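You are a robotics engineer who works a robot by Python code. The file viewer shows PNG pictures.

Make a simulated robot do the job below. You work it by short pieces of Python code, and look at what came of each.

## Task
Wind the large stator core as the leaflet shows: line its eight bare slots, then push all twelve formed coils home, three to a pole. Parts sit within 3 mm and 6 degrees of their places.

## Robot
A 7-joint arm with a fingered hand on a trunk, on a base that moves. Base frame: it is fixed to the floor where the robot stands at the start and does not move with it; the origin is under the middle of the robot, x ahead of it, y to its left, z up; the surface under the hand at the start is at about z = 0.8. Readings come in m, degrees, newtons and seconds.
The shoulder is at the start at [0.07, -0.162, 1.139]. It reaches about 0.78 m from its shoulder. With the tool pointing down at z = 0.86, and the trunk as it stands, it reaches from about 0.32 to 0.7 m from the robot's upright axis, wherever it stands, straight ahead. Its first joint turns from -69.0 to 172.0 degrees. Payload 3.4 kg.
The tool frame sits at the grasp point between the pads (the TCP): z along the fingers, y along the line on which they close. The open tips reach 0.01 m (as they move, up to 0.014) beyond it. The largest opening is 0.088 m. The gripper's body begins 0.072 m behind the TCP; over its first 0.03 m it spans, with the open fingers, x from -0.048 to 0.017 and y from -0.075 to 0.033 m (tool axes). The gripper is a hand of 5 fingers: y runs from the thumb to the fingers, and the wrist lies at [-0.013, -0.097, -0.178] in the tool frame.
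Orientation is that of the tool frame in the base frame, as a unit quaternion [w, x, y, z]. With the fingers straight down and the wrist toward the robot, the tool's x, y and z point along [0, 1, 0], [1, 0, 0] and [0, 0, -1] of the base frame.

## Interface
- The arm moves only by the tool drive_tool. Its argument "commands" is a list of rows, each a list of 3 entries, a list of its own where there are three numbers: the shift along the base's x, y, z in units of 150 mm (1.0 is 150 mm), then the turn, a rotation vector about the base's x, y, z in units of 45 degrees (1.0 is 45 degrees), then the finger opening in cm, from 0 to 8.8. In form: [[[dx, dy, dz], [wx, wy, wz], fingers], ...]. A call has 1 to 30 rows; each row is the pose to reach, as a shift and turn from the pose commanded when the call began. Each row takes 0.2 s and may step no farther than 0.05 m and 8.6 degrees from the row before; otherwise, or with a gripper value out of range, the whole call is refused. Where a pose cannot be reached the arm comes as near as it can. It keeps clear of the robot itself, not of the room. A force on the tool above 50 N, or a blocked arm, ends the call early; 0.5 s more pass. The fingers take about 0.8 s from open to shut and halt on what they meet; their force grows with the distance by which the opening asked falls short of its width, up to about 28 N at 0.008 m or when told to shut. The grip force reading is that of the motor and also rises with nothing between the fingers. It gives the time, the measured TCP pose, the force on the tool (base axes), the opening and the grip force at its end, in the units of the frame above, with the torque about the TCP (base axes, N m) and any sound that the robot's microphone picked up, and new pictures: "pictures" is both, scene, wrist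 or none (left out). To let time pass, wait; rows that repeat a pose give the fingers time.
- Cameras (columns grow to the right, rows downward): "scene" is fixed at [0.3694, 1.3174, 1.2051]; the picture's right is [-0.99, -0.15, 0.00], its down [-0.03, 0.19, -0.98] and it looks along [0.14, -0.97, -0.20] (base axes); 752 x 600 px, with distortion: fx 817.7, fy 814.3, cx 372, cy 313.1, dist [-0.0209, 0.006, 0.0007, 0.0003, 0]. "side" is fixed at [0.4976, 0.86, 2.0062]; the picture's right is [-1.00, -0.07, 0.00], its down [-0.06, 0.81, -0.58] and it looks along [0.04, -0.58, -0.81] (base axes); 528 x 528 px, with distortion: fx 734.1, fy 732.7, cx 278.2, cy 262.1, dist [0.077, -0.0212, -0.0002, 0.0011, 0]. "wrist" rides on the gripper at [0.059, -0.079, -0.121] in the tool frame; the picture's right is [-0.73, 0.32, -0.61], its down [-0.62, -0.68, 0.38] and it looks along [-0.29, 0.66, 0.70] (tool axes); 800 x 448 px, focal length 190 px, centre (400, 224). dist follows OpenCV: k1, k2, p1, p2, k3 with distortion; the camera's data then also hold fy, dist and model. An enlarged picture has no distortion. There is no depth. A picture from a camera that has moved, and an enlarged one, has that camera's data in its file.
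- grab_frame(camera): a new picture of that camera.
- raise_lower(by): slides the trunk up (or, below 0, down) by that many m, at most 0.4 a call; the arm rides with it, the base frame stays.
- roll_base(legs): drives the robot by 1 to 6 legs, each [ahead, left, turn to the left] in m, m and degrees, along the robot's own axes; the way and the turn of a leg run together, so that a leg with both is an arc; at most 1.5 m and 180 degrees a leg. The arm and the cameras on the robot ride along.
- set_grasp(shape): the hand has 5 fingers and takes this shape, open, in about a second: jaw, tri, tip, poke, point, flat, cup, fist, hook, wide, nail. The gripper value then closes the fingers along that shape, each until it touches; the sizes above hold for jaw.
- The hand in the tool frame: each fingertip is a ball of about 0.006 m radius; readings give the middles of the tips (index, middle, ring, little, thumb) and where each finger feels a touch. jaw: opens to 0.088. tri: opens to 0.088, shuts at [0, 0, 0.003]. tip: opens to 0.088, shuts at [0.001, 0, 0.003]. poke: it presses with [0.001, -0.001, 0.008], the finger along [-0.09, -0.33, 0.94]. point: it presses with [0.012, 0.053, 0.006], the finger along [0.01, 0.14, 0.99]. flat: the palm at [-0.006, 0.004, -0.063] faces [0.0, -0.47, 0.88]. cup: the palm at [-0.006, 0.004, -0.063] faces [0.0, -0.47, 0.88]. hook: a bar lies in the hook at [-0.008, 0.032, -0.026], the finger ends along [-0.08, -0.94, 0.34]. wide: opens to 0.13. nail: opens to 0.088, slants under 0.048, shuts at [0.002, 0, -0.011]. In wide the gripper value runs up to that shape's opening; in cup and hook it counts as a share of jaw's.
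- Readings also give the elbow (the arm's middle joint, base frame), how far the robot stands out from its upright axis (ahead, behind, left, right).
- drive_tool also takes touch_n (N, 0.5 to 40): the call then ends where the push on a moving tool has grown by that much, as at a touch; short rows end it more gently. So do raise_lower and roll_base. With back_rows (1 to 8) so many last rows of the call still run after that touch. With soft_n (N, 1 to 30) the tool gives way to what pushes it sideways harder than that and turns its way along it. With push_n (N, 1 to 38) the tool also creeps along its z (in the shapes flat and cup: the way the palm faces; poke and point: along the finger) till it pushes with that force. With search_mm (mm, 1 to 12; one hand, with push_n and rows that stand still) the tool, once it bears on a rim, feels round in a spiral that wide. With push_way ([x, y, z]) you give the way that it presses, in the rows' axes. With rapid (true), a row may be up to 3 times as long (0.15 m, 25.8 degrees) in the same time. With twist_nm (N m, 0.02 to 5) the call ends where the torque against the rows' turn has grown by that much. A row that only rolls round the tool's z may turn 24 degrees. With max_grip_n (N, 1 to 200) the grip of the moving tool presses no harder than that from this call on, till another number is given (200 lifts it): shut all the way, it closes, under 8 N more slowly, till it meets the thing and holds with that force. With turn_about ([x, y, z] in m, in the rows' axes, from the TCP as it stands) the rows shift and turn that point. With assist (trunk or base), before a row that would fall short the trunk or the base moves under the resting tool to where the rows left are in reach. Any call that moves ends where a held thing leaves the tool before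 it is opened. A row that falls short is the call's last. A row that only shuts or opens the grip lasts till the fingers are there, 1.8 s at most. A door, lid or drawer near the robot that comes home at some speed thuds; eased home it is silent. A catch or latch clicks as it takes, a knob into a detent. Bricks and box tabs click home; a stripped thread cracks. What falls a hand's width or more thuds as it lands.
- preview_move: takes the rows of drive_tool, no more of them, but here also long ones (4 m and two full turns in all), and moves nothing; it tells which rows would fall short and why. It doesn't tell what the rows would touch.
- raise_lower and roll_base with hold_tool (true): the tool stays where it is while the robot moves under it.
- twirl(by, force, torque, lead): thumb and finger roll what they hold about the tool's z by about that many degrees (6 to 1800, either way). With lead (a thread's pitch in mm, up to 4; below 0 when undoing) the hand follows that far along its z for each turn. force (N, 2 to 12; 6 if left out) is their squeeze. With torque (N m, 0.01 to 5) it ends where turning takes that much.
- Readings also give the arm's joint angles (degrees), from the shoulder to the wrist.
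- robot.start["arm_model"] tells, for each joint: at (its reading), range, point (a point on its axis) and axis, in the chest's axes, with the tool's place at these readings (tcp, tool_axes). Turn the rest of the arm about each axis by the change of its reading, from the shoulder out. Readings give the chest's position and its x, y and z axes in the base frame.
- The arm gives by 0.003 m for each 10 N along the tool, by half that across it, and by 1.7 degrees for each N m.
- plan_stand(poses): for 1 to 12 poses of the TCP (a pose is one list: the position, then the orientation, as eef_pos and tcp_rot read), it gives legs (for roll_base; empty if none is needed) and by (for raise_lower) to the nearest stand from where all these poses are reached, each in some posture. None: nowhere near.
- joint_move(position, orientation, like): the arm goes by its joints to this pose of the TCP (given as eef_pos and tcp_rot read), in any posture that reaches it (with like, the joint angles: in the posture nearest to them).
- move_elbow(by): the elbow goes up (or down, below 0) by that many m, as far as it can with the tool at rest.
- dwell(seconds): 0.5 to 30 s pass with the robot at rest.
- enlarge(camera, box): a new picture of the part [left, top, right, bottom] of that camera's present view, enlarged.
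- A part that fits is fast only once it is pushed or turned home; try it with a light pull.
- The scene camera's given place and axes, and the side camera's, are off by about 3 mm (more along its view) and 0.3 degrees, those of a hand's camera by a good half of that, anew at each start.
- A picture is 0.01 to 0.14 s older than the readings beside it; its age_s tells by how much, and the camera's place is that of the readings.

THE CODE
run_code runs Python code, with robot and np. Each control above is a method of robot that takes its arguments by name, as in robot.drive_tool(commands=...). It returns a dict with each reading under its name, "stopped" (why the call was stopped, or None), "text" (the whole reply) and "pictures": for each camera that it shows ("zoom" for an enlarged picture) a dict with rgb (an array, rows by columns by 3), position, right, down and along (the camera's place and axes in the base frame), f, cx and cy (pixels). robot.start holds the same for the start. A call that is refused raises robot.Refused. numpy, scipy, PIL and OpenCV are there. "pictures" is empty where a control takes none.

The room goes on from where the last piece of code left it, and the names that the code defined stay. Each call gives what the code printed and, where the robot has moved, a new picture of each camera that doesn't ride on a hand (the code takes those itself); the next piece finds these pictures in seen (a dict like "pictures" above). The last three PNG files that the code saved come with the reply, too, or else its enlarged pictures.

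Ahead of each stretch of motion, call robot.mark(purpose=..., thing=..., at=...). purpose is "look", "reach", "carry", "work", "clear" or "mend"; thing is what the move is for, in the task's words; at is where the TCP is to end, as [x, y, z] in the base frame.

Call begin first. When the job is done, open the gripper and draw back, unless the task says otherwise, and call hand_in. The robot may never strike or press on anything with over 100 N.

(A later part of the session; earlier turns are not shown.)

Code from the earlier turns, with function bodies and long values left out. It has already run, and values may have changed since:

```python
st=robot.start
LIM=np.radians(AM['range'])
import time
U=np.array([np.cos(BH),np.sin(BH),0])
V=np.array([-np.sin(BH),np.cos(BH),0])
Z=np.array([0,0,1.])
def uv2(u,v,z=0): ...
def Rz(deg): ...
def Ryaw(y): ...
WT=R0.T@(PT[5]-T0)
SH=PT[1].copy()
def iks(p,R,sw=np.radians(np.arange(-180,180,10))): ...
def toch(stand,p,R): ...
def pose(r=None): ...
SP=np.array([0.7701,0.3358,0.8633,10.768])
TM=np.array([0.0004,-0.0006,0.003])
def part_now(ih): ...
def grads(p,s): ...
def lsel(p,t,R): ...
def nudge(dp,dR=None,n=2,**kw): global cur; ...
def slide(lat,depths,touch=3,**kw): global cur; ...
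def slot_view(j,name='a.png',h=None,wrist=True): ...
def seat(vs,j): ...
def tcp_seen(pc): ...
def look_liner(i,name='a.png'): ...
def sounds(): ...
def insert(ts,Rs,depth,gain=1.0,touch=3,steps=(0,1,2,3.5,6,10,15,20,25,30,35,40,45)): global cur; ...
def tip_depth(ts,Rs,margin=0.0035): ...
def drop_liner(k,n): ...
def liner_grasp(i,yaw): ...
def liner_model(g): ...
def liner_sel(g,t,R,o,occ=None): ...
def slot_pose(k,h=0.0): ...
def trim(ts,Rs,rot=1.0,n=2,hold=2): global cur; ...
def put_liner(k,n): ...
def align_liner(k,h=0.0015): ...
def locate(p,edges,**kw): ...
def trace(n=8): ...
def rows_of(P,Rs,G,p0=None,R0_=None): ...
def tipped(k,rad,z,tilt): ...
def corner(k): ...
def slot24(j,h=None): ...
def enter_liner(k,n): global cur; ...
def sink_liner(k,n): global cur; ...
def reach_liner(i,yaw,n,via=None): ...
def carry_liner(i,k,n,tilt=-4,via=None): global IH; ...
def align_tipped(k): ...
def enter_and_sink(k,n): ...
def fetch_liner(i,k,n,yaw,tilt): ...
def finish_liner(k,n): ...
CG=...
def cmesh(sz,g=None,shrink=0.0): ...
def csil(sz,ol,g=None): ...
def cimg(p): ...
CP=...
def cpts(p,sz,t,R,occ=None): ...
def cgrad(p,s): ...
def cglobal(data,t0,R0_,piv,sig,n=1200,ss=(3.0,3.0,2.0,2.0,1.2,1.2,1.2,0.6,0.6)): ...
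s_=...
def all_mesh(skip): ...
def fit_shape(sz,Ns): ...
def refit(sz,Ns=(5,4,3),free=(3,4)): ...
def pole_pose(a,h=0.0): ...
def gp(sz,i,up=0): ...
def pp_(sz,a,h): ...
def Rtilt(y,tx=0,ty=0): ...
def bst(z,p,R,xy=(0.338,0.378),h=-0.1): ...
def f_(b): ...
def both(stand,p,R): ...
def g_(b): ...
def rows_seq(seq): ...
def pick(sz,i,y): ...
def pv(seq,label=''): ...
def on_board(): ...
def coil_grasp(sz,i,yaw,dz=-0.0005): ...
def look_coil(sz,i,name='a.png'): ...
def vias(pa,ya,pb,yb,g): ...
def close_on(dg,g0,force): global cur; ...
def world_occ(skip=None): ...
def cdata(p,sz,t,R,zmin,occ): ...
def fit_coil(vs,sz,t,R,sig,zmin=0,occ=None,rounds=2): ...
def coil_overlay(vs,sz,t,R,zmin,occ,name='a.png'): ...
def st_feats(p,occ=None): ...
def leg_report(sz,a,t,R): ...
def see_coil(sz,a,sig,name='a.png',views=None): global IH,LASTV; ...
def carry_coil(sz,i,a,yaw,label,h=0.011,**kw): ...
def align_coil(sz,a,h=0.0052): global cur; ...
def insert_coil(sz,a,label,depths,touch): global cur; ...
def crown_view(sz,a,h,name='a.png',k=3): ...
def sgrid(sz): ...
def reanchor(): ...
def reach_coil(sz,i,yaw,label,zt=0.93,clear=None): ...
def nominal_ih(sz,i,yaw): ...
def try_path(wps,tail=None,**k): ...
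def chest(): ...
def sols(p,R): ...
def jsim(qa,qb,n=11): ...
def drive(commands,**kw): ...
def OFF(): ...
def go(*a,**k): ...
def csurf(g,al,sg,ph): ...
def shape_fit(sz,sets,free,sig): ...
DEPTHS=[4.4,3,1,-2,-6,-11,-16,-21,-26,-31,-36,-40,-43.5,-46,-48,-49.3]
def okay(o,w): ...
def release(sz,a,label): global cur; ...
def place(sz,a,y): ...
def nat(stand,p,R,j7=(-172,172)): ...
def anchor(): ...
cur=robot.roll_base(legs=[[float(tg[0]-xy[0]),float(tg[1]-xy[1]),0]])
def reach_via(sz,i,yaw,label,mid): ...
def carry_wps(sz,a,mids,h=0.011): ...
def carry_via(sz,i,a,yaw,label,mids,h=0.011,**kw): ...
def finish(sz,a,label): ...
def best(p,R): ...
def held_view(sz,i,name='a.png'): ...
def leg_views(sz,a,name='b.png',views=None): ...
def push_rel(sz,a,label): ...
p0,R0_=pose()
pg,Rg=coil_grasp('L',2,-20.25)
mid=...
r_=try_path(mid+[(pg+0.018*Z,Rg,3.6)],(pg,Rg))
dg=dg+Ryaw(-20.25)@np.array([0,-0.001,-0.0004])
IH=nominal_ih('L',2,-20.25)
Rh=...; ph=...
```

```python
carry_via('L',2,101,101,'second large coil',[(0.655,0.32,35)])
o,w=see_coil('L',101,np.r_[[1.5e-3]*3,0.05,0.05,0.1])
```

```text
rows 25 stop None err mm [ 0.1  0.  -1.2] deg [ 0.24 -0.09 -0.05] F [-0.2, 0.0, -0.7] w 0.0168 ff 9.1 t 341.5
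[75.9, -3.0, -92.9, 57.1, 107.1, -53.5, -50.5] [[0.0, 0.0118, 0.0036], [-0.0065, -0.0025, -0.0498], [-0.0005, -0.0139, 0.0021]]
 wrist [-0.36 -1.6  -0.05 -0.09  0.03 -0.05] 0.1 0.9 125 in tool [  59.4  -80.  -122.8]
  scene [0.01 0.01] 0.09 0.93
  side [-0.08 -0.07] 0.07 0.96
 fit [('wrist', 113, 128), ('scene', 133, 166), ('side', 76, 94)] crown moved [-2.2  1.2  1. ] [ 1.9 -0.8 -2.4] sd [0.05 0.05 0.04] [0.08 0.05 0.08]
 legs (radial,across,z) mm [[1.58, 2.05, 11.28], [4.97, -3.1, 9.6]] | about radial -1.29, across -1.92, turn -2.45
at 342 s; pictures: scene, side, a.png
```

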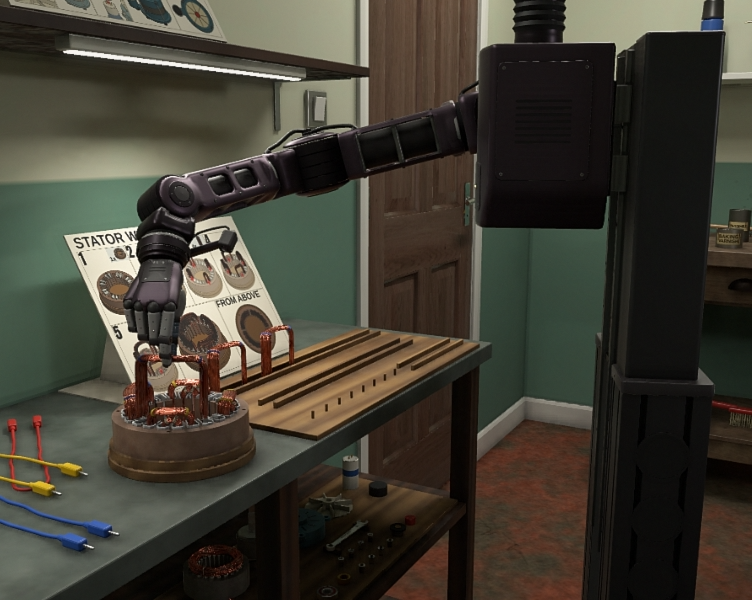

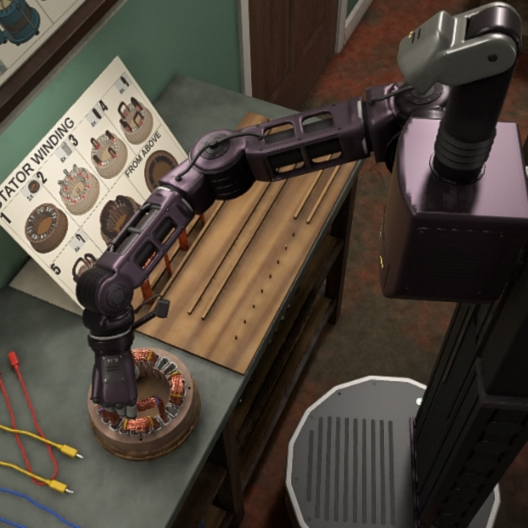

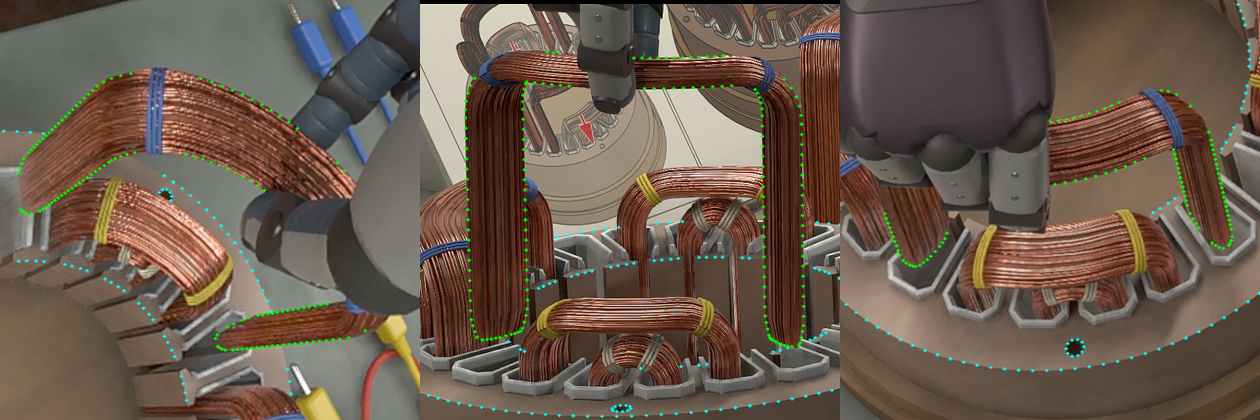

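```python
finish('L',101,'second large coil')
```

```text
align F [0.3, -0.1, -1.5] None 0.0162 342.7 [75.6, -6.3, -92.4, 50.3, 108.6, -58.3, -55.4]
 wrist [-0.57 -1.34 -0.2  -0.15 -0.33 -0.54] 0.1 0.93 124 in tool [  59.4  -80.3 -122.7]
  scene [ 0.01 -0.  ] 0.1 0.94
  side [0.02 0.06] 0.07 0.95
 fit [('wrist', 122, 132), ('scene', 129, 166), ('side', 60, 79)] crown moved [-0.5 -0.  -0.2] [-0.7 -0.  -0.4] sd [0.05 0.05 0.04] [0.08 0.05 0.09]
 legs (radial,across,z) mm [[-1.38, -0.51, 5.72], [-0.41, 0.86, 5.98]] | about radial 0.19, across 1.15, turn -0.41
NOT OK
at 343 s; pictures: scene, side, a.png
```

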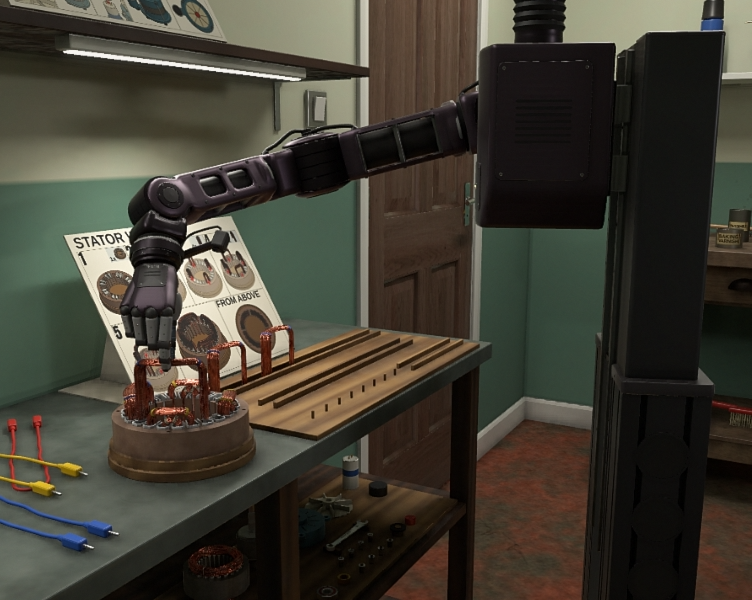

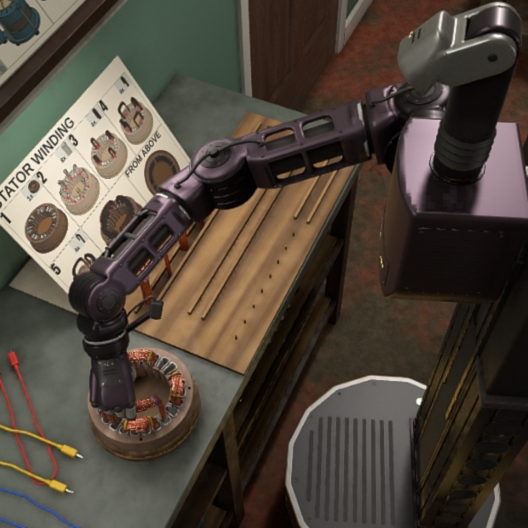

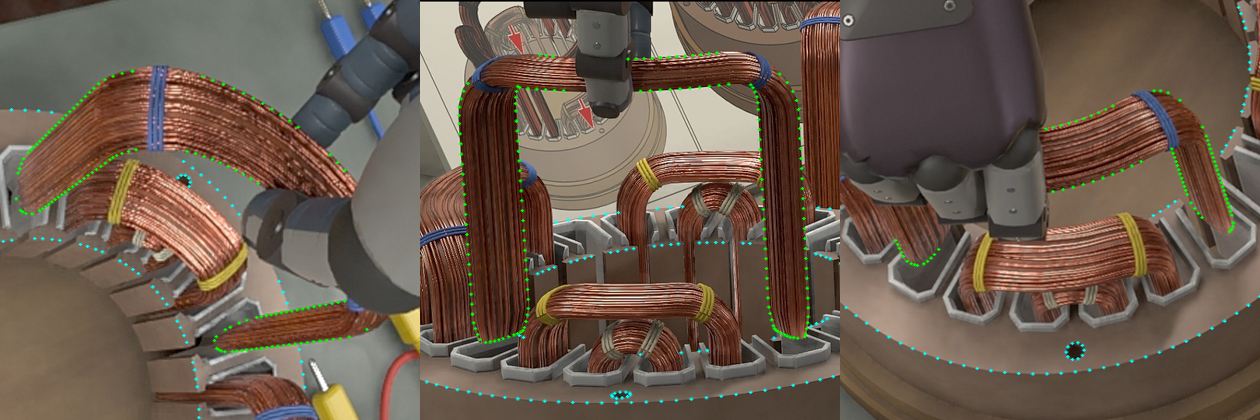

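```python
insert_coil('L',101,'second large coil',[5.2]+DEPTHS,5)
h=part_now(IH)[0][2]-SP[2]; print('h',h)
if h<-0.045: release('L',101,'second large coil')
```

```text
insert: legs at about -48.6 F [0.2, 0.0, 1.2] | None w 0.0162 t 346.4 []
h -0.04862918757727097
open [0.0, 0.5, 0.7] 0.0302 [] None
 wrist [-0.22 -1.04 -0.13 -0.33  0.01 -0.18] 0.06 0.88 26 in tool [  59.   -80.4 -122.8]
  scene [0.01 0.02] 0.1 0.96
  side [0.02 0.07] 0.07 0.97
at 348 s; pictures: scene, side, b.png
```

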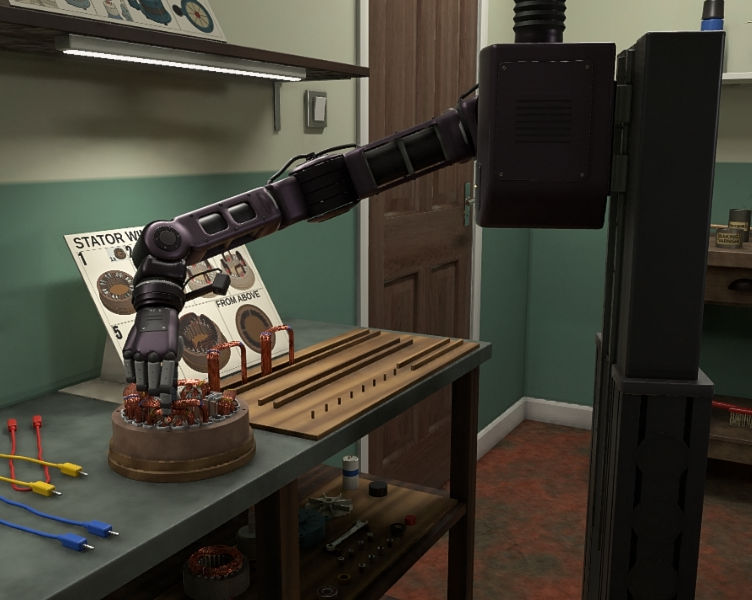

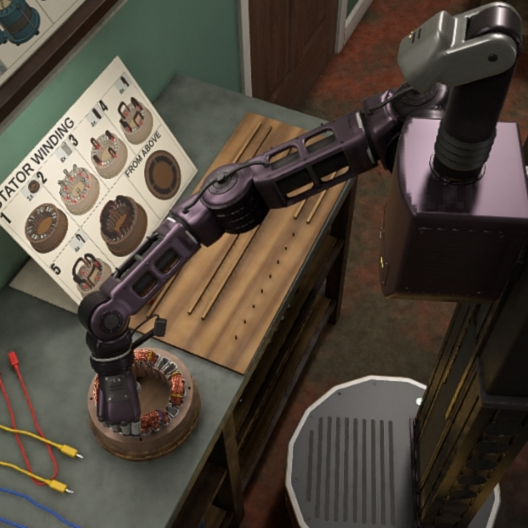

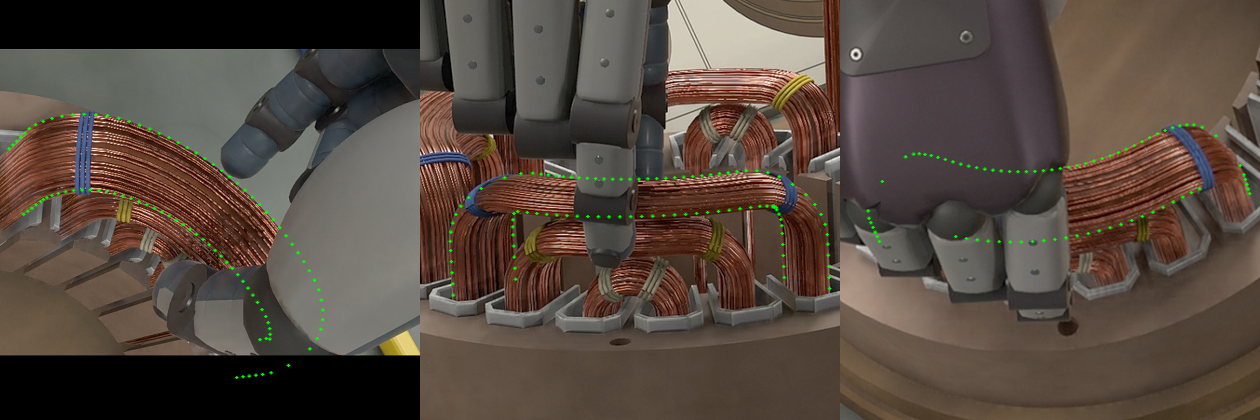

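```python
print(np.degrees(LIM).round(0).tolist(), cur.get('stands out') or [ (k,cur[k]) for k in cur if 'out' in k or 'base' in k])
def tilt_pose(c,y,ty,tx=0):
    R=Rtilt(y,tx,ty); return c-R@TM,R
def crown(sz,a,h): return pole_pose(a,h)[0]+(CG[sz][3]*1e-3-0.0005)*Z
def crownb(sz,i,h=0): return CP[sz][i][:3]+(CG[sz][3]*1e-3-0.0005+h)*Z
def marg(stand,p,R,sg=-1):
    r_=[a for a in iks(*toch(stand,p,R),sw=np.radians(np.arange(0,150,8))) if a[2][2]<np.radians(20) and a[2][1]<np.radians(120) and np.sign(a[2][5])==sg and abs(a[2][5])>np.radians(10)]
    b=max(r_,key=lambda a:a[0],default=None)
    return (-1,None) if b is None else (round(float(b[0])),np.degrees(b[2]).round(0).astype(int).tolist())
c,Rc=chest(); SA=(c[0],c[1],0.1,c[2])
t0=time.time()
for ty in (-30,-15,0,15,30):
    print('ty',ty)
    for nm,cc,y in [('L1',crownb('L',1),-20.25),('L0',crownb('L',0),-20.25),('p191 hi',crown('L',191,0.05),190.8),('p191 lo',crown('L',191,-0.05),190.8),('p-79 hi',crown('L',-79,0.05),-79.2),('p-79 lo',crown('L',-79,-0.05),-79.2)]:
        p,R=tilt_pose(cc,y,ty); print('  ',nm,marg(SA,p,R,-1),marg(SA,p,R,1))
print(time.time()-t0)
```

```text
[[-66.0, 170.0], [-23.0, 147.0], [-147.0, 147.0], [2.0, 144.0], [-164.0, 164.0], [-81.0, 81.0], [-172.0, 172.0]] [0.582, 0.261, 0.261, 0.261]
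ty -30
   L1 (4, [94, 31, -142, 103, 45, -77, 105]) (4, [94, 31, -142, 103, -135, 77, -75])
   L0 (4, [91, 8, -138, 83, 62, -77, 102]) (4, [91, 8, -138, 83, -118, 77, -78])
   p191 hi (-1, None) (1, [99, -8, -139, 57, -5, 80, 9])
   p191 lo (-1, None) (-1, None)
   p-79 hi (-1, None) (-1, None)
   p-79 lo (-1, None) (-1, None)
ty -15
   L1 (11, [92, 44, -136, 108, 35, -69, 107]) (11, [92, 44, -136, 108, -145, 69, -73])
   L0 (10, [91, 19, -132, 93, 50, -71, 110]) (10, [91, 19, -132, 93, -130, 71, -70])
   p191 hi (-1, None) (-1, None)
   p191 lo (-1, None) (-1, None)
   p-79 hi (-1, None) (-1, None)
   p-79 lo (-1, None) (-1, None)
ty 0
   L1 (22, [86, 57, -125, 111, 27, -58, 107]) (11, [86, 57, -125, 111, -153, 58, -73])
   L0 (16, [87, 31, -125, 100, 38, -65, 116]) (16, [87, 31, -125, 100, -142, 65, -64])
   p191 hi (-1, None) (-1, None)
   p191 lo (-1, None) (-1, None)
   p-79 hi (-1, None) (-1, None)
   p-79 lo (-1, None) (-1, None)
ty 15
   L1 (34, [68, 67, -104, 110, 22, -44, 104]) (12, [11, 53, -27, 110, -152, 59, -116])
   L0 (26, [79, 42, -116, 104, 25, -55, 120]) (9, [79, 42, -116, 104, -155, 55, -60])
   p191 hi (-1, None) (-1, None)
   p191 lo (-1, None) (-1, None)
   p-79 hi (2, [110, -20, -140, 77, 103, -76, 170]) (3, [110, -20, -140, 77, -77, 76, -10])
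   p-79 lo (0, [89, -18, -137, 65, 86, -80, 172]) (2, [91, -21, -143, 65, -88, 75, -8])
ty 30
   L1 (38, [53, 72, -91, 106, 15, -25, 112]) (26, [-1, 41, -4, 106, -138, 52, -136])
   L0 (38, [65, 50, -101, 104, 14, -43, 124]) (5, [20, 37, -35, 104, -159, 56, -107])
   p191 hi (-1, None) (-1, None)
   p191 lo (-1, None) (-1, None)
   p-79 hi (3, [110, -20, -140, 87, 89, -75, -167]) (3, [110, -20, -140, 87, -91, 75, 13])
   p-79 lo (1, [91, -22, -144, 75, 78, -76, -165]) (1, [91, -22, -144, 75, -102, 76, 15])
0.4257493019104004
at 348 s; pictures: none, as the robot has not moved
```

```python
def job(stand,i,a,y,ty,sg):
    m=99
    for cc,yy in [(crown('L',a,-0.05),y),(crown('L',a,0.05),y)]:
        m=min(m,marg(stand,*tilt_pose(cc,yy,ty),sg)[0])
        if m<2: return m,-1
    mp=min(marg(stand,*tilt_pose(crownb('L',i,h),-20.25,ty),s_)[0] if False else max(marg(stand,*tilt_pose(crownb('L',i,h),-20.25,ty),s_)[0] for s_ in (-1,1)) for h in (0,0.10))
    return m,mp
res=[]; t0=time.time()
for v in (0.45,0.55,0.65,0.75):
  for hd in (-50,-35,-20,-5,10):
    for z in (1.25,1.32,1.39):
        s=uv2(0.187,v); stand=(s[0],s[1],hd,z); row=[]
        for a,y,tys in [(191,190.8,(-25,-12,0,12)),(-79,-79.2,(-12,0,12,25))]:
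            row.append(max([(min(marg(stand,*tilt_pose(crown('L',a,h),y,ty),-1)[0] for h in (-0.05,0.05)),-abs(ty),ty) for ty in tys])[::2])
        res.append((min(row[0][0],row[1][0]),v,hd,z,row))
res.sort(key=lambda r:-r[0])
for r in res[:25]: print(r)
print(time.time()-t0)
```

```text
(9, 0.75, 10, 1.32, [(12, 0), (9, 25)])
(6, 0.45, -5, 1.32, [(11, -12), (6, 0)])
(6, 0.55, -20, 1.39, [(6, 0), (6, 0)])
(6, 0.65, -20, 1.39, [(8, 0), (6, 0)])
(6, 0.75, -20, 1.39, [(7, 0), (6, 12)])
(5, 0.45, -5, 1.39, [(7, -12), (5, 0)])
(5, 0.55, -20, 1.25, [(7, -12), (5, -12)])
(5, 0.55, -20, 1.32, [(7, -12), (5, 0)])
(5, 0.65, -35, 1.25, [(5, 0), (8, 0)])
(5, 0.65, -35, 1.32, [(5, 0), (7, 0)])
(4, 0.45, -5, 1.25, [(8, -12), (4, 0)])
(4, 0.65, -20, 1.25, [(5, 0), (4, 0)])
(4, 0.65, -20, 1.32, [(7, 0), (4, 0)])
(4, 0.75, -35, 1.32, [(4, 0), (9, 0)])
(4, 0.75, -20, 1.32, [(5, 0), (4, 12)])
(4, 0.75, -5, 1.39, [(4, 0), (6, 25)])
(4, 0.75, 10, 1.39, [(4, 0), (9, 25)])
(3, 0.45, 10, 1.39, [(15, -12), (3, 12)])
(3, 0.55, -5, 1.39, [(10, 0), (3, -12)])
(3, 0.55, 10, 1.39, [(14, 0), (3, -12)])
(3, 0.65, -5, 1.39, [(9, 0), (3, 0)])
(3, 0.75, -35, 1.39, [(3, 12), (11, 12)])
(3, 0.75, 10, 1.25, [(3, 0), (8, 0)])
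(2, 0.45, -20, 1.32, [(2, -12), (2, 0)])
(2, 0.45, 10, 1.32, [(14, -12), (2, -12)])
6.961734771728516
at 348 s; pictures: none, as the robot has not moved
```

```python
t0=time.time()
for a,y in [(191,190.8),(-79,-79.2)]:
    res=[]
    for u in (0.187,0.12,0.05):
     for v in (0.35,0.45,0.55,0.65,0.75,0.85):
      for hd in (-65,-50,-35,-20,-5,10,25):
        for z in (1.25,1.33,1.41):
            s=uv2(u,v); stand=(s[0],s[1],hd,z)
            for ty in (-15,0,15):
                lo=marg(stand,*tilt_pose(crown('L',a,-0.05),y,ty),-1)
                if lo[0]<7: continue
                hi=marg(stand,*tilt_pose(crown('L',a,0.05),y,ty),-1)
                res.append((min(lo[0],hi[0]),u,v,hd,z,ty,lo[1],hi[1]))
    res.sort(key=lambda r:-r[0]); print(a)
    for r in res[:10]: print(r)
    print(' ty=0:')
    for r in [r for r in res if r[5]==0][:8]: print(r)
    print(' v<=0.6:')
    for r in [r for r in res if r[2]<=0.6][:10]: print(r)
print(time.time()-t0)
```

```text
191
(26, 0.187, 0.85, 25, 1.41, 15, [27, 76, -107, 86, 83, -50, -146], [-37, 98, -41, 107, 83, -52, -142])
(22, 0.187, 0.85, 25, 1.33, 15, [32, 91, -104, 103, 79, -59, -144], [-34, 118, -52, 119, 94, -39, -146])
(19, 0.187, 0.85, 25, 1.41, -15, [22, 76, -106, 65, 132, -52, 148], [-31, 98, -52, 88, 130, -50, 153])
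(18, 0.187, 0.65, 25, 1.33, 0, [71, 74, -129, 107, 96, -63, -140], [-48, 112, -5, 123, 108, -60, -141])
(17, 0.187, 0.75, 25, 1.33, 0, [26, 88, -88, 105, 91, -64, -153], [-8, 108, -52, 120, 102, -60, -155])
(16, 0.187, 0.45, 25, 1.41, -15, [56, 42, -111, 73, 117, -62, -156], [81, 49, -129, 94, 125, -58, -149])
(16, 0.187, 0.45, 25, 1.41, 0, [64, 33, -125, 73, 117, -61, -140], [82, 41, -131, 94, 118, -63, -130])
(16, 0.187, 0.55, 25, 1.41, 0, [57, 51, -117, 85, 102, -61, -139], [79, 59, -130, 106, 105, -65, -131])
(15, 0.187, 0.35, 25, 1.33, -15, [77, 30, -128, 74, 137, -62, -152], [94, 35, -132, 90, 140, -64, -145])
(15, 0.187, 0.45, 10, 1.33, -15, [79, 26, -131, 80, 131, -62, -154], [95, 31, -132, 95, 135, -65, -148])
 ty=0:
(18, 0.187, 0.65, 25, 1.33, 0, [71, 74, -129, 107, 96, -63, -140], [-48, 112, -5, 123, 108, -60, -141])
(17, 0.187, 0.75, 25, 1.33, 0, [26, 88, -88, 105, 91, -64, -153], [-8, 108, -52, 120, 102, -60, -155])
(16, 0.187, 0.45, 25, 1.41, 0, [64, 33, -125, 73, 117, -61, -140], [82, 41, -131, 94, 118, -63, -130])
(16, 0.187, 0.55, 25, 1.41, 0, [57, 51, -117, 85, 102, -61, -139], [79, 59, -130, 106, 105, -65, -131])
(14, 0.187, 0.45, 10, 1.41, 0, [67, 12, -131, 59, 123, -67, -146], [83, 20, -132, 83, 124, -67, -136])
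(14, 0.187, 0.55, 10, 1.41, 0, [66, 30, -128, 76, 110, -63, -143], [83, 38, -133, 98, 112, -66, -134])
(14, 0.187, 0.75, 25, 1.41, 0, [14, 74, -78, 88, 89, -61, -158], [-12, 91, -49, 109, 92, -64, -153])
(13, 0.12, 0.65, 25, 1.33, 0, [74, 71, -128, 93, 105, -68, -153], [-53, 113, 2, 107, 116, -67, -154])
 v<=0.6:
(16, 0.187, 0.45, 25, 1.41, -15, [56, 42, -111, 73, 117, -62, -156], [81, 49, -129, 94, 125, -58, -149])
(16, 0.187, 0.45, 25, 1.41, 0, [64, 33, -125, 73, 117, -61, -140], [82, 41, -131, 94, 118, -63, -130])
(16, 0.187, 0.55, 25, 1.41, 0, [57, 51, -117, 85, 102, -61, -139], [79, 59, -130, 106, 105, -65, -131])
(15, 0.187, 0.35, 25, 1.33, -15, [77, 30, -128, 74, 137, -62, -152], [94, 35, -132, 90, 140, -64, -145])
(15, 0.187, 0.45, 10, 1.33, -15, [79, 26, -131, 80, 131, -62, -154], [95, 31, -132, 95, 135, -65, -148])
(14, 0.187, 0.45, 10, 1.41, 0, [67, 12, -131, 59, 123, -67, -146], [83, 20, -132, 83, 124, -67, -136])
(14, 0.187, 0.45, 25, 1.33, -15, [77, 47, -128, 91, 124, -58, -150], [91, 56, -126, 106, 123, -67, -140])
(14, 0.187, 0.55, 10, 1.41, 0, [66, 30, -128, 76, 110, -63, -143], [83, 38, -133, 98, 112, -66, -134])
(14, 0.187, 0.55, 25, 1.41, -15, [41, 57, -94, 82, 105, -65, -158], [75, 67, -125, 103, 113, -62, -151])
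(13, 0.187, 0.35, 25, 1.25, -15, [91, 35, -131, 87, 139, -63, -146], [107, 37, -134, 97, 145, -68, -141])
-79
(39, 0.05, 0.85, 25, 1.33, 0, [24, 87, -87, 74, 49, -40, 132], [-8, 106, -59, 90, 58, -38, 133])
(36, 0.05, 0.85, 25, 1.41, 0, [6, 70, -65, 52, 47, -37, 124], [-30, 91, -33, 78, 50, -41, 132])
(35, 0.05, 0.85, 10, 1.41, 15, [9, 60, -45, 58, 19, -39, 127], [23, 81, -68, 83, 29, -46, 137])
(32, 0.05, 0.85, -20, 1.41, 15, [55, 27, -108, 34, 39, -33, 122], [72, 42, -114, 68, 38, -49, 128])
(32, 0.05, 0.85, 10, 1.33, 15, [22, 78, -68, 79, 28, -45, 138], [-26, 98, -20, 95, 38, -47, 140])
(31, 0.05, 0.85, -5, 1.41, 15, [40, 49, -81, 51, 24, -39, 127], [61, 64, -102, 78, 32, -50, 131])
(31, 0.05, 0.85, 25, 1.25, 0, [9, 101, -70, 87, 55, -43, 129], [24, 114, -73, 96, 64, -50, 116])
(28, 0.05, 0.75, 25, 1.25, 0, [-37, 106, -22, 97, 56, -52, 143], [-10, 118, -42, 106, 68, -53, 134])
(28, 0.05, 0.85, 10, 1.25, 15, [-36, 85, 0, 93, 34, -53, 128], [-10, 113, -36, 102, 49, -43, 139])
(28, 0.05, 0.85, 25, 1.25, -15, [-33, 100, -27, 78, 71, -53, 110], [-14, 116, -49, 88, 84, -51, 104])
 ty=0:
(39, 0.05, 0.85, 25, 1.33, 0, [24, 87, -87, 74, 49, -40, 132], [-8, 106, -59, 90, 58, -38, 133])
(36, 0.05, 0.85, 25, 1.41, 0, [6, 70, -65, 52, 47, -37, 124], [-30, 91, -33, 78, 50, -41, 132])
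(31, 0.05, 0.85, 25, 1.25, 0, [9, 101, -70, 87, 55, -43, 129], [24, 114, -73, 96, 64, -50, 116])
(28, 0.05, 0.75, 25, 1.25, 0, [-37, 106, -22, 97, 56, -52, 143], [-10, 118, -42, 106, 68, -53, 134])
(25, 0.12, 0.85, 10, 1.25, 0, [-34, 103, -19, 104, 44, -56, 138], [-5, 116, -41, 113, 57, -56, 130])
(25, 0.05, 0.85, -5, 1.41, 0, [54, 40, -107, 39, 51, -44, 111], [74, 55, -120, 69, 51, -56, 118])
(25, 0.05, 0.85, 10, 1.41, 0, [41, 60, -97, 50, 47, -42, 120], [55, 77, -99, 76, 46, -56, 119])
(24, 0.12, 0.85, 10, 1.33, 0, [49, 82, -102, 91, 36, -57, 135], [-33, 110, -25, 106, 47, -51, 143])
 v<=0.6:
(12, 0.05, 0.55, -5, 1.41, 15, [61, 13, -122, 48, 45, -60, 152], [80, 20, -131, 75, 53, -69, 159])
(11, 0.05, 0.55, -20, 1.25, 15, [87, 2, -130, 70, 61, -69, 150], [104, 4, -132, 81, 74, -70, 148])
(11, 0.05, 0.55, -20, 1.33, 15, [72, -1, -126, 53, 52, -65, 146], [93, 1, -136, 73, 68, -66, 152])
(11, 0.05, 0.55, 10, 1.41, 0, [62, 26, -122, 49, 62, -64, 139], [84, 34, -136, 76, 70, -69, 147])
(11, 0.05, 0.55, 25, 1.41, 0, [61, 46, -121, 63, 60, -62, 148], [84, 56, -136, 86, 63, -70, 152])
(10, 0.05, 0.45, -5, 1.33, 15, [75, 1, -132, 52, 63, -67, 154], [93, 5, -136, 72, 73, -71, 158])
(9, 0.05, 0.45, 25, 1.41, 0, [63, 29, -127, 46, 74, -64, 143], [83, 39, -135, 74, 75, -72, 151])
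(9, 0.05, 0.55, -5, 1.25, 15, [93, 20, -138, 85, 61, -68, 162], [108, 23, -138, 95, 70, -72, 157])
(9, 0.05, 0.55, -5, 1.33, 15, [77, 19, -130, 71, 52, -67, 159], [96, 21, -138, 88, 63, -69, 161])
(8, 0.12, 0.45, -20, 1.25, 15, [91, -15, -136, 73, 73, -72, 163], [109, -13, -134, 84, 85, -72, 161])
17.31065583229065
at 348 s; pictures: none, as the robot has not moved
```

```python
t0=time.time(); res=[]
for u in (0.187,0.15,0.11,0.07):
  for v in (0.45,0.52,0.59,0.66,0.73,0.80):
    for hd in (-35,-20,-5,10,25,40):
      for z in (1.25,1.31,1.37,1.43):
        s=uv2(u,v); stand=(s[0],s[1],hd,z); row=[]
        for a,y,tys in [(191,190.8,(0,-15,15)),(-79,-79.2,(0,15,-15))]:
            o=[]
            for ty in tys:
                m=marg(stand,*tilt_pose(crown('L',a,-0.05),y,ty),-1)[0]
                if m>=6: m=min(m,marg(stand,*tilt_pose(crown('L',a,0.05),y,ty),-1)[0])
                o.append((m,ty))
            row.append(o)
            if max(o)[0]<7: break
        else:
            pk=[[min(marg(stand,*tilt_pose(crownb('L',i,h),-20.25,ty),-1)[0] for h in (0,0.1)) for ty in (0,15,-15)] for i in (0,1)]
            res.append((min(max(row[0])[0],max(row[1])[0]),u,v,hd,z,row,pk))
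res.sort(key=lambda r:-r[0])
for r in res[:30]: print(r)
print(time.time()-t0)
```

```text
(24, 0.11, 0.73, 40, 1.37, [[(2, 0), (19, -15), (24, 15)], [(12, 0), (19, 15), (28, -15)]], [[-1, -1, -1], [-1, -1, -1]])
(23, 0.15, 0.8, 40, 1.37, [[(-1, 0), (20, -15), (24, 15)], [(-1, 0), (-1, 15), (23, -15)]], [[-1, -1, -1], [-1, -1, -1]])
(22, 0.15, 0.73, 40, 1.31, [[(9, 0), (16, -15), (22, 15)], [(5, 0), (15, 15), (22, -15)]], [[-1, -1, -1], [-1, -1, -1]])
(22, 0.15, 0.73, 40, 1.37, [[(8, 0), (15, -15), (26, 15)], [(5, 0), (19, 15), (22, -15)]], [[-1, -1, -1], [-1, -1, -1]])
(22, 0.15, 0.73, 40, 1.43, [[(4, 0), (14, -15), (25, 15)], [(2, 0), (19, 15), (22, -15)]], [[-1, -1, -1], [-1, -1, -1]])
(21, 0.11, 0.73, 40, 1.31, [[(3, 0), (18, -15), (21, 15)], [(10, 0), (18, 15), (28, -15)]], [[5, -1, -1], [-1, -1, -1]])
(20, 0.15, 0.8, 40, 1.31, [[(-1, 0), (20, -15), (20, 15)], [(5, 0), (-1, 15), (22, -15)]], [[-1, -1, -1], [-1, -1, -1]])
(20, 0.11, 0.8, 40, 1.37, [[(7, 0), (20, -15), (15, 15)], [(1, 0), (1, 15), (33, -15)]], [[-1, -1, -1], [-1, -1, -1]])
(19, 0.15, 0.8, 25, 1.37, [[(2, 0), (12, -15), (19, 15)], [(19, 0), (14, 15), (22, -15)]], [[-1, -1, 22], [-1, -1, -1]])
(19, 0.15, 0.8, 40, 1.43, [[(2, 0), (5, -15), (19, 15)], [(-1, 0), (-1, 15), (22, -15)]], [[-1, -1, -1], [-1, -1, -1]])
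(18, 0.187, 0.73, 40, 1.37, [[(13, 0), (8, -15), (23, 15)], [(5, 0), (17, 15), (18, -15)]], [[-1, -1, -1], [-1, -1, -1]])
(18, 0.187, 0.8, 25, 1.37, [[(9, 0), (9, -15), (18, 15)], [(13, 0), (8, 15), (20, -15)]], [[-1, -1, 6], [-1, -1, -1]])
(18, 0.11, 0.66, 40, 1.37, [[(11, 0), (9, -15), (18, 15)], [(14, 0), (12, 15), (20, -15)]], [[1, -1, 13], [-1, -1, -1]])
(18, 0.11, 0.8, 25, 1.37, [[(-1, 0), (15, -15), (18, 15)], [(24, 0), (17, 15), (24, -15)]], [[-1, -1, -1], [-1, -1, -1]])
(17, 0.15, 0.66, 40, 1.37, [[(18, 0), (3, -15), (20, 15)], [(9, 0), (11, 15), (17, -15)]], [[2, -1, 4], [-1, -1, -1]])
(16, 0.187, 0.8, 25, 1.31, [[(8, 0), (12, -15), (16, 15)], [(11, 0), (14, 15), (21, -15)]], [[1, -1, -1], [-1, -1, -1]])
(16, 0.187, 0.8, 25, 1.43, [[(4, 0), (7, -15), (17, 15)], [(7, 0), (8, 15), (16, -15)]], [[-1, -1, -1], [-1, -1, -1]])
(16, 0.187, 0.8, 40, 1.31, [[(3, 0), (18, -15), (20, 15)], [(-1, 0), (-1, 15), (16, -15)]], [[-1, -1, -1], [-1, -1, -1]])
(16, 0.07, 0.73, 40, 1.37, [[(1, 0), (15, -15), (16, 15)], [(21, 0), (12, 15), (31, -15)]], [[-1, -1, -1], [-1, -1, -1]])
(15, 0.11, 0.73, 40, 1.43, [[(3, 0), (15, -15), (5, 15)], [(7, 0), (19, 15), (26, -15)]], [[-1, -1, -1], [-1, -1, -1]])
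(15, 0.11, 0.8, 40, 1.31, [[(6, 0), (15, -15), (14, 15)], [(11, 0), (8, 15), (32, -15)]], [[-1, -1, -1], [-1, -1, -1]])
(15, 0.07, 0.66, 40, 1.37, [[(4, 0), (12, -15), (15, 15)], [(18, 0), (17, 15), (21, -15)]], [[-1, -1, 7], [-1, -1, -1]])
(15, 0.07, 0.73, 40, 1.31, [[(0, 0), (10, -15), (15, 15)], [(17, 0), (15, 15), (28, -15)]], [[-1, -1, 17], [-1, -1, -1]])
(14, 0.187, 0.73, 25, 1.37, [[(20, 0), (-1, -15), (7, 15)], [(7, 0), (11, 15), (14, -15)]], [[29, -1, 15], [-1, -1, -1]])
(14, 0.187, 0.73, 40, 1.31, [[(14, 0), (14, -15), (14, 15)], [(5, 0), (5, 15), (18, -15)]], [[-1, -1, -1], [-1, -1, -1]])
(14, 0.15, 0.66, 40, 1.31, [[(17, 0), (8, -15), (8, 15)], [(2, 0), (9, 15), (14, -15)]], [[-1, -1, -1], [-1, -1, -1]])
(14, 0.07, 0.8, 40, 1.37, [[(14, 0), (10, -15), (6, 15)], [(13, 0), (15, 15), (40, -15)]], [[-1, -1, -1], [-1, -1, -1]])
(13, 0.15, 0.73, 25, 1.37, [[(13, 0), (3, -15), (6, 15)], [(12, 0), (13, 15), (13, -15)]], [[42, -1, 25], [-1, -1, -1]])
(13, 0.11, 0.66, 40, 1.43, [[(6, 0), (-1, -15), (14, 15)], [(8, 0), (7, 15), (13, -15)]], [[-1, -1, -1], [-1, -1, -1]])
(13, 0.11, 0.8, 40, 1.43, [[(6, 0), (13, -15), (10, 15)], [(3, 0), (-1, 15), (32, -15)]], [[-1, -1, -1], [-1, -1, -1]])
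45.82883810997009
at 348 s; pictures: none, as the robot has not moved
```

```python
SWX=np.radians(np.arange(-20,150,3))
def marg2(stand,p,R,sg=-1):
    r_=[a for a in iks(*toch(stand,p,R),sw=SWX) if a[2][2]<np.radians(10) and a[2][1]<np.radians(120) and np.sign(a[2][5])==sg and abs(a[2][5])>np.radians(10)]
    return max(r_,key=lambda a:a[0],default=None)
CAMS={k:np.array(st['pictures'][k]['position']) for k in ('scene','side')}
def segd(a,b,c,d):
    f=np.linspace(0,1,40)[:,None]; A=a+f*(b-a); B=c+np.linspace(0,1,120)[:,None]*(d-c); return np.linalg.norm(A[:,None]-B[None],axis=2).min()
def sight(stand,sol,p,R,target):
    Rh=Rz(stand[2]); o=np.array([stand[0],stand[1],stand[3]]); sh=o+Rh@SH; el=o+Rh@sol[3]; wr=p+R@WT
    out=[]
    for k,cpos in CAMS.items():
        out.append(round(min(segd(sh,el,cpos,target)-0.055,segd(el,wr,cpos,target)-0.045,segd(o+[0,0,0.35],o-[0,0,0.15],cpos,target)-0.14),2))
    return out,'elbow u %.2f v %.2f z %.2f'%(el@U,el@V,el[2])
def report(u,v,hd,z,i,a,y,ty=0):
    s=uv2(u,v); stand=(s[0],s[1],hd,z); print('stand',u,v,hd,z,'coil',i,'pole',a,'ty',ty)
    for nm,cc,yy in [('pick',crownb('L',i),-20.25),('pick up',crownb('L',i,0.1),-20.25),('hi',crown('L',a,0.05),y),('hover',crown('L',a,0.005),y),('home',crown('L',a,-0.05),y)]:
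        p,R=tilt_pose(cc,yy,ty); b=marg2(stand,p,R)
        print('   ',nm,None if b is None else (round(b[0]),round(b[1]),np.degrees(b[2]).round(0).astype(int).tolist(),sight(stand,b,p,R,cc-0.05*Z)))
report(0.187,0.45,10,1.41,1,191,190.8); report(0.187,0.50,15,1.39,1,191,190.8); report(0.187,0.45,20,1.39,1,191,190.8)
report(0.05,0.58,10,1.41,0,-79,-79.2); report(0.07,0.66,10,1.37,0,-79,-79.2); report(0.10,0.70,10,1.37,0,-79,-79.2); report(0.07,0.66,0,1.37,0,-79,-79.2,10)
```

```text
stand 0.187 0.45 10 1.41 coil 1 pole 191 ty 0
    pick (57, 58, [5, 68, -55, 78, 1, -24, 102], ([np.float64(0.18), np.float64(0.09)], 'elbow u 0.49 v 0.12 z 1.28'))
    pick up (45, 49, [32, 87, -85, 99, 8, -31, 106], ([np.float64(0.19), np.float64(0.1)], 'elbow u 0.50 v 0.09 z 1.37'))
    hi (14, 55, [83, 20, -133, 83, 125, -67, -136], ([np.float64(0.2), np.float64(0.1)], 'elbow u 0.62 v 0.42 z 1.36'))
    hover (14, 55, [76, 17, -133, 74, 124, -66, -140], ([np.float64(0.2), np.float64(0.1)], 'elbow u 0.61 v 0.43 z 1.32'))
    home (15, 55, [67, 12, -132, 59, 124, -66, -147], ([np.float64(0.19), np.float64(0.1)], 'elbow u 0.59 v 0.44 z 1.27'))
stand 0.187 0.5 15 1.39 coil 1 pole 191 ty 0
    pick (48, 43, [-17, 75, -41, 77, -15, -17, 124], ([np.float64(0.18), np.float64(0.09)], 'elbow u 0.50 v 0.16 z 1.29'))
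    pick up (43, 34, [32, 97, -93, 97, -9, -20, 129], ([np.float64(0.19), np.float64(0.1)], 'elbow u 0.51 v 0.15 z 1.40'))
    hi (14, 58, [85, 38, -131, 98, 116, -67, -131], ([np.float64(0.2), np.float64(0.1)], 'elbow u 0.64 v 0.41 z 1.35'))
    hover (16, 58, [77, 35, -129, 90, 113, -65, -134], ([np.float64(0.2), np.float64(0.1)], 'elbow u 0.64 v 0.42 z 1.32'))
    home (17, 58, [68, 31, -127, 78, 113, -64, -139], ([np.float64(0.19), np.float64(0.1)], 'elbow u 0.62 v 0.44 z 1.27'))
stand 0.187 0.45 20 1.39 coil 1 pole 191 ty 0
    pick (44, 40, [-22, 77, -39, 83, -14, -25, 128], ([np.float64(0.18), np.float64(0.09)], 'elbow u 0.52 v 0.14 z 1.30'))
    pick up (41, 34, [40, 98, -103, 103, -6, -28, 128], ([np.float64(0.19), np.float64(0.1)], 'elbow u 0.53 v 0.12 z 1.40'))
    hi (15, 58, [85, 36, -130, 94, 120, -66, -130], ([np.float64(0.2), np.float64(0.1)], 'elbow u 0.65 v 0.41 z 1.35'))
    hover (16, 58, [77, 33, -128, 86, 118, -65, -133], ([np.float64(0.2), np.float64(0.1)], 'elbow u 0.64 v 0.42 z 1.31'))
    home (17, 55, [70, 28, -130, 74, 120, -62, -140], ([np.float64(0.19), np.float64(0.1)], 'elbow u 0.62 v 0.44 z 1.28'))
stand 0.05 0.58 10 1.41 coil 0 pole -79 ty 0
    pick None
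    pick up (59, 64, [50, 69, -88, 61, 58, -22, 51], ([np.float64(0.19), np.float64(0.08)], 'elbow u 0.42 v 0.29 z 1.32'))
    hi (12, 49, [84, 39, -135, 79, 66, -69, 147], ([np.float64(0.16), np.float64(-0.0)], 'elbow u 0.50 v 0.45 z 1.36'))
    hover (15, 49, [75, 36, -132, 70, 64, -66, 146], ([np.float64(0.15), np.float64(-0.01)], 'elbow u 0.49 v 0.46 z 1.33'))
    home (19, 52, [64, 31, -125, 54, 61, -62, 141], ([np.float64(0.14), np.float64(-0.01)], 'elbow u 0.47 v 0.48 z 1.27'))
stand 0.07 0.66 10 1.37 coil 0 pole -79 ty 0
    pick (33, 55, [37, 61, -82, 35, 130, -12, -23], ([np.float64(0.18), np.float64(0.08)], 'elbow u 0.43 v 0.39 z 1.23'))
    pick up (62, 61, [42, 80, -79, 64, 80, -19, 28], ([np.float64(0.19), np.float64(0.08)], 'elbow u 0.41 v 0.33 z 1.31'))
    hi (9, 52, [93, 56, -138, 96, 57, -72, 146], ([np.float64(0.16), np.float64(-0.0)], 'elbow u 0.50 v 0.44 z 1.36'))
    hover (11, 52, [81, 54, -131, 89, 54, -70, 147], ([np.float64(0.15), np.float64(-0.01)], 'elbow u 0.50 v 0.45 z 1.32'))
    home (17, 49, [71, 48, -128, 77, 53, -64, 147], ([np.float64(0.14), np.float64(-0.01)], 'elbow u 0.49 v 0.47 z 1.28'))
stand 0.1 0.7 10 1.37 coil 0 pole -79 ty 0
    pick (37, 61, [20, 65, -60, 39, 126, -13, -29], ([np.float64(0.18), np.float64(0.08)], 'elbow u 0.43 v 0.40 z 1.23'))
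    pick up (63, 61, [0, 83, -36, 67, 86, -18, 17], ([np.float64(0.16), np.float64(0.08)], 'elbow u 0.41 v 0.34 z 1.32'))
    hi (6, 55, [91, 66, -136, 104, 50, -75, 146], ([np.float64(0.16), np.float64(-0.0)], 'elbow u 0.50 v 0.43 z 1.35'))
    hover (11, 49, [83, 61, -136, 97, 48, -69, 150], ([np.float64(0.15), np.float64(-0.01)], 'elbow u 0.51 v 0.45 z 1.33'))
    home (16, 46, [71, 55, -131, 86, 46, -64, 152], ([np.float64(0.14), np.float64(-0.01)], 'elbow u 0.51 v 0.47 z 1.29'))
stand 0.07 0.66 0 1.37 coil 0 pole -79 ty 10
    pick None
    pick up (51, 70, [55, 67, -84, 53, 109, -23, -3], ([np.float64(0.19), np.float64(0.11)], 'elbow u 0.40 v 0.32 z 1.29'))
    hi (10, 55, [89, 47, -134, 97, 48, -71, 155], ([np.float64(0.15), np.float64(-0.01)], 'elbow u 0.47 v 0.41 z 1.35'))
    hover (13, 52, [82, 43, -134, 89, 46, -66, 157], ([np.float64(0.15), np.float64(-0.01)], 'elbow u 0.48 v 0.43 z 1.32'))
    home (16, 55, [70, 40, -126, 78, 41, -64, 156], ([np.float64(0.14), np.float64(-0.02)], 'elbow u 0.47 v 0.44 z 1.27'))
at 348 s; pictures: none, as the robot has not moved
```

```python
p0,R0_=pose(); pg,Rg=coil_grasp('L',1,-20.25)
mid=[(np.r_[p0[:2],0.935],R0_,3.0),(uv2(0.655,0.41,0.937),Ryaw(35),3.2),(uv2(pg@U-0.001,pg@V+0.005,0.93),Ryaw(-20.25),3.6)]
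r_=try_path(mid+[(pg+0.018*Z,Rg,3.6)],(pg,Rg)); print(r_)
if r_[1].startswith('every'): dg=reach_via('L',1,-20.25,'third large coil',mid)
```

```text
(19, 'every row is in reach')
rows 22 stop None err mm [ 1.1 -0.9  0.7] deg [-0.38 -0.26  0.05] F [-0.4, -0.1, 0.9] w 0.033 ff 0.1 t 352.5
 wrist [-0.47  0.86  0.57  0.56 -0.05 -0.38] inliers 108 of 138 seen-read [-0.5 -0.2 -1. ]
to go (tool axes) [ 0.88 -0.9  -0.34] [63.9, 60.6, -96.1, 110.6, 25.7, -64.6, 92.4]
at 353 s; pictures: scene, side, a.png
```

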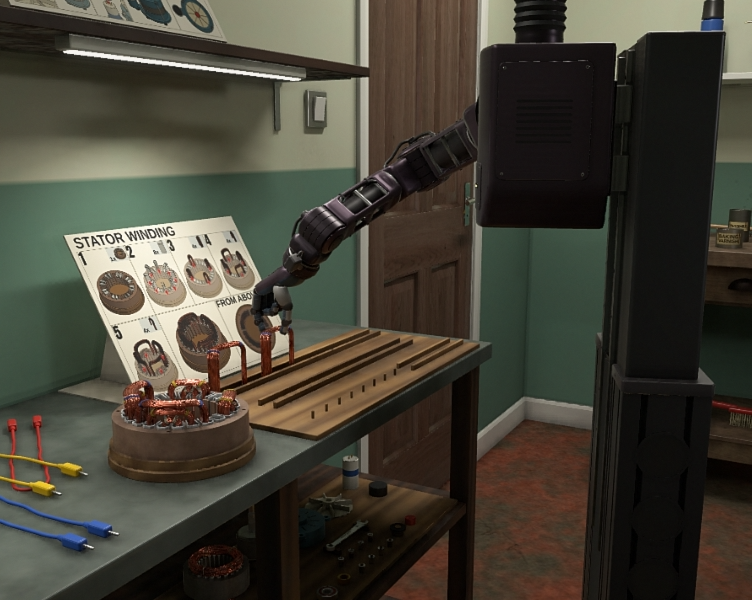

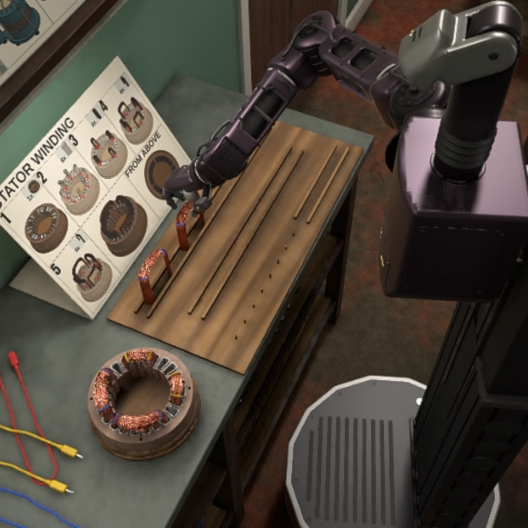

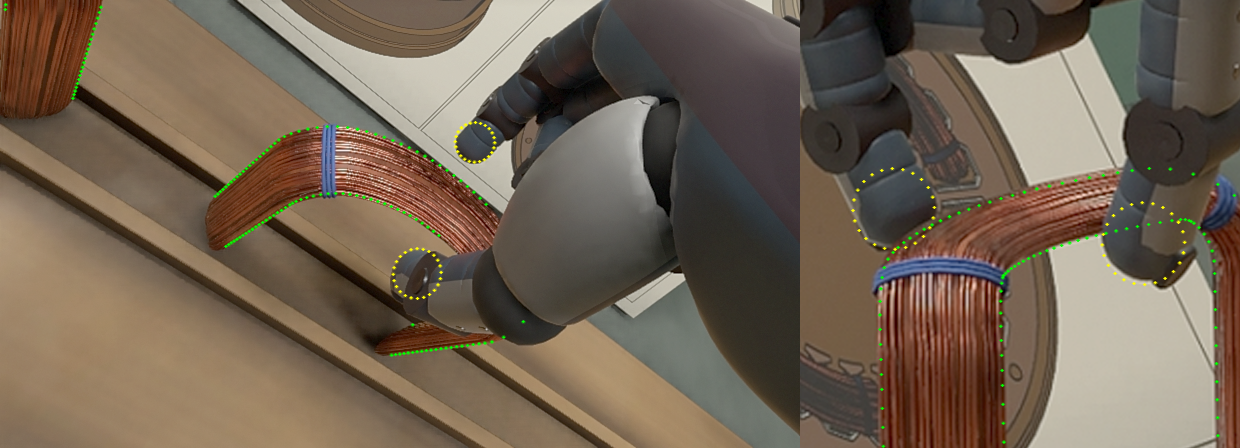

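```python
dg=dg+Ryaw(-20.25)@np.array([0,-0.0005,0.0002])
close_on(dg,2.6,9); IH=nominal_ih('L',1,-20.25); time.sleep(0.4); held_view('L',1)
print({k:cur[k] for k in cur if k not in ('pictures','text','fingertips','chest axes')})
print(cur['text'])
```

```text
grip w 0.0148 ff 8.8 F [0.1, -0.1, -0.4] [[-0.0004, 0.0109, 0.0025], [-0.0002, -0.0132, 0.002]] [[0.0002, 0.0081, 0.0022], None, None, None, [-0.0003, -0.0099, 0.0023]]
{'stopped': None, 'time_s': 355.1, 'eef_pos': [0.7526, -0.0477, 0.8869], 'tcp_rot': [0.004, 0.82, 0.572, 0.0], 'wrist_force': [0.1, -0.1, -0.4], 'wrist_torque': [-0.03, -0.01, 0.01], 'gripper_width': 0.0148, 'finger_force': 8.8, 'shape': 'tip', 'touch': [[0.0002, 0.0081, 0.0022], None, None, None, [-0.0003, -0.0099, 0.0023]], 'joint angles': [63.7, 60.4, -96.0, 110.9, 25.5, -65.0, 92.8], 'elbow': [0.4987, -0.207, 1.1687], "joints allow a turn about the tool's z of": [20.0, -50.0], 'trunk travel left (down, up)': [-0.74, 0.2], 'robot x, y, heading': [0.2746, 0.208, 0.1], 'stands out': [0.516, 0.261, 0.261, 0.485], 'chest position': [0.2722, 0.2068, 1.2548], 'short': False}
time_s: 355.1
eef_pos: [0.7526, -0.0477, 0.8869]
tcp_rot: [0.004, 0.82, 0.572, 0.0]
wrist_force: [0.1, -0.1, -0.4]
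wrist_torque: [-0.03, -0.01, 0.01]
gripper_width: 0.0148
finger_force: 8.8
shape: tip
fingertips: [[-0.0004, 0.0109, 0.0025], [-0.0077, -0.0029, -0.0486], [-0.0207, -0.0051, -0.0541], [-0.0307, -0.0048, -0.0593], [-0.0002, -0.0132, 0.002]]
touch: [[0.0002, 0.0081, 0.0022], -, -, -, [-0.0003, -0.0099, 0.0023]]
joint angles: [63.7, 60.4, -96.0, 110.9, 25.5, -65.0, 92.8]
elbow: [0.4987, -0.207, 1.1687]
joints allow a turn about the tool's z of: [20.0, -50.0]
trunk travel left (down, up): [-0.74, 0.2]
robot x, y, heading: [0.2746, 0.208, 0.1]
stands out: [0.516, 0.261, 0.261, 0.485]
chest position: [0.2722, 0.2068, 1.2548]
chest axes: [[1.0, 0.0013, -0.0007], [-0.0013, 1.0, 0.002], [0.0007, -0.002, 1.0]]
at 355 s; pictures: scene, side, a.png
```

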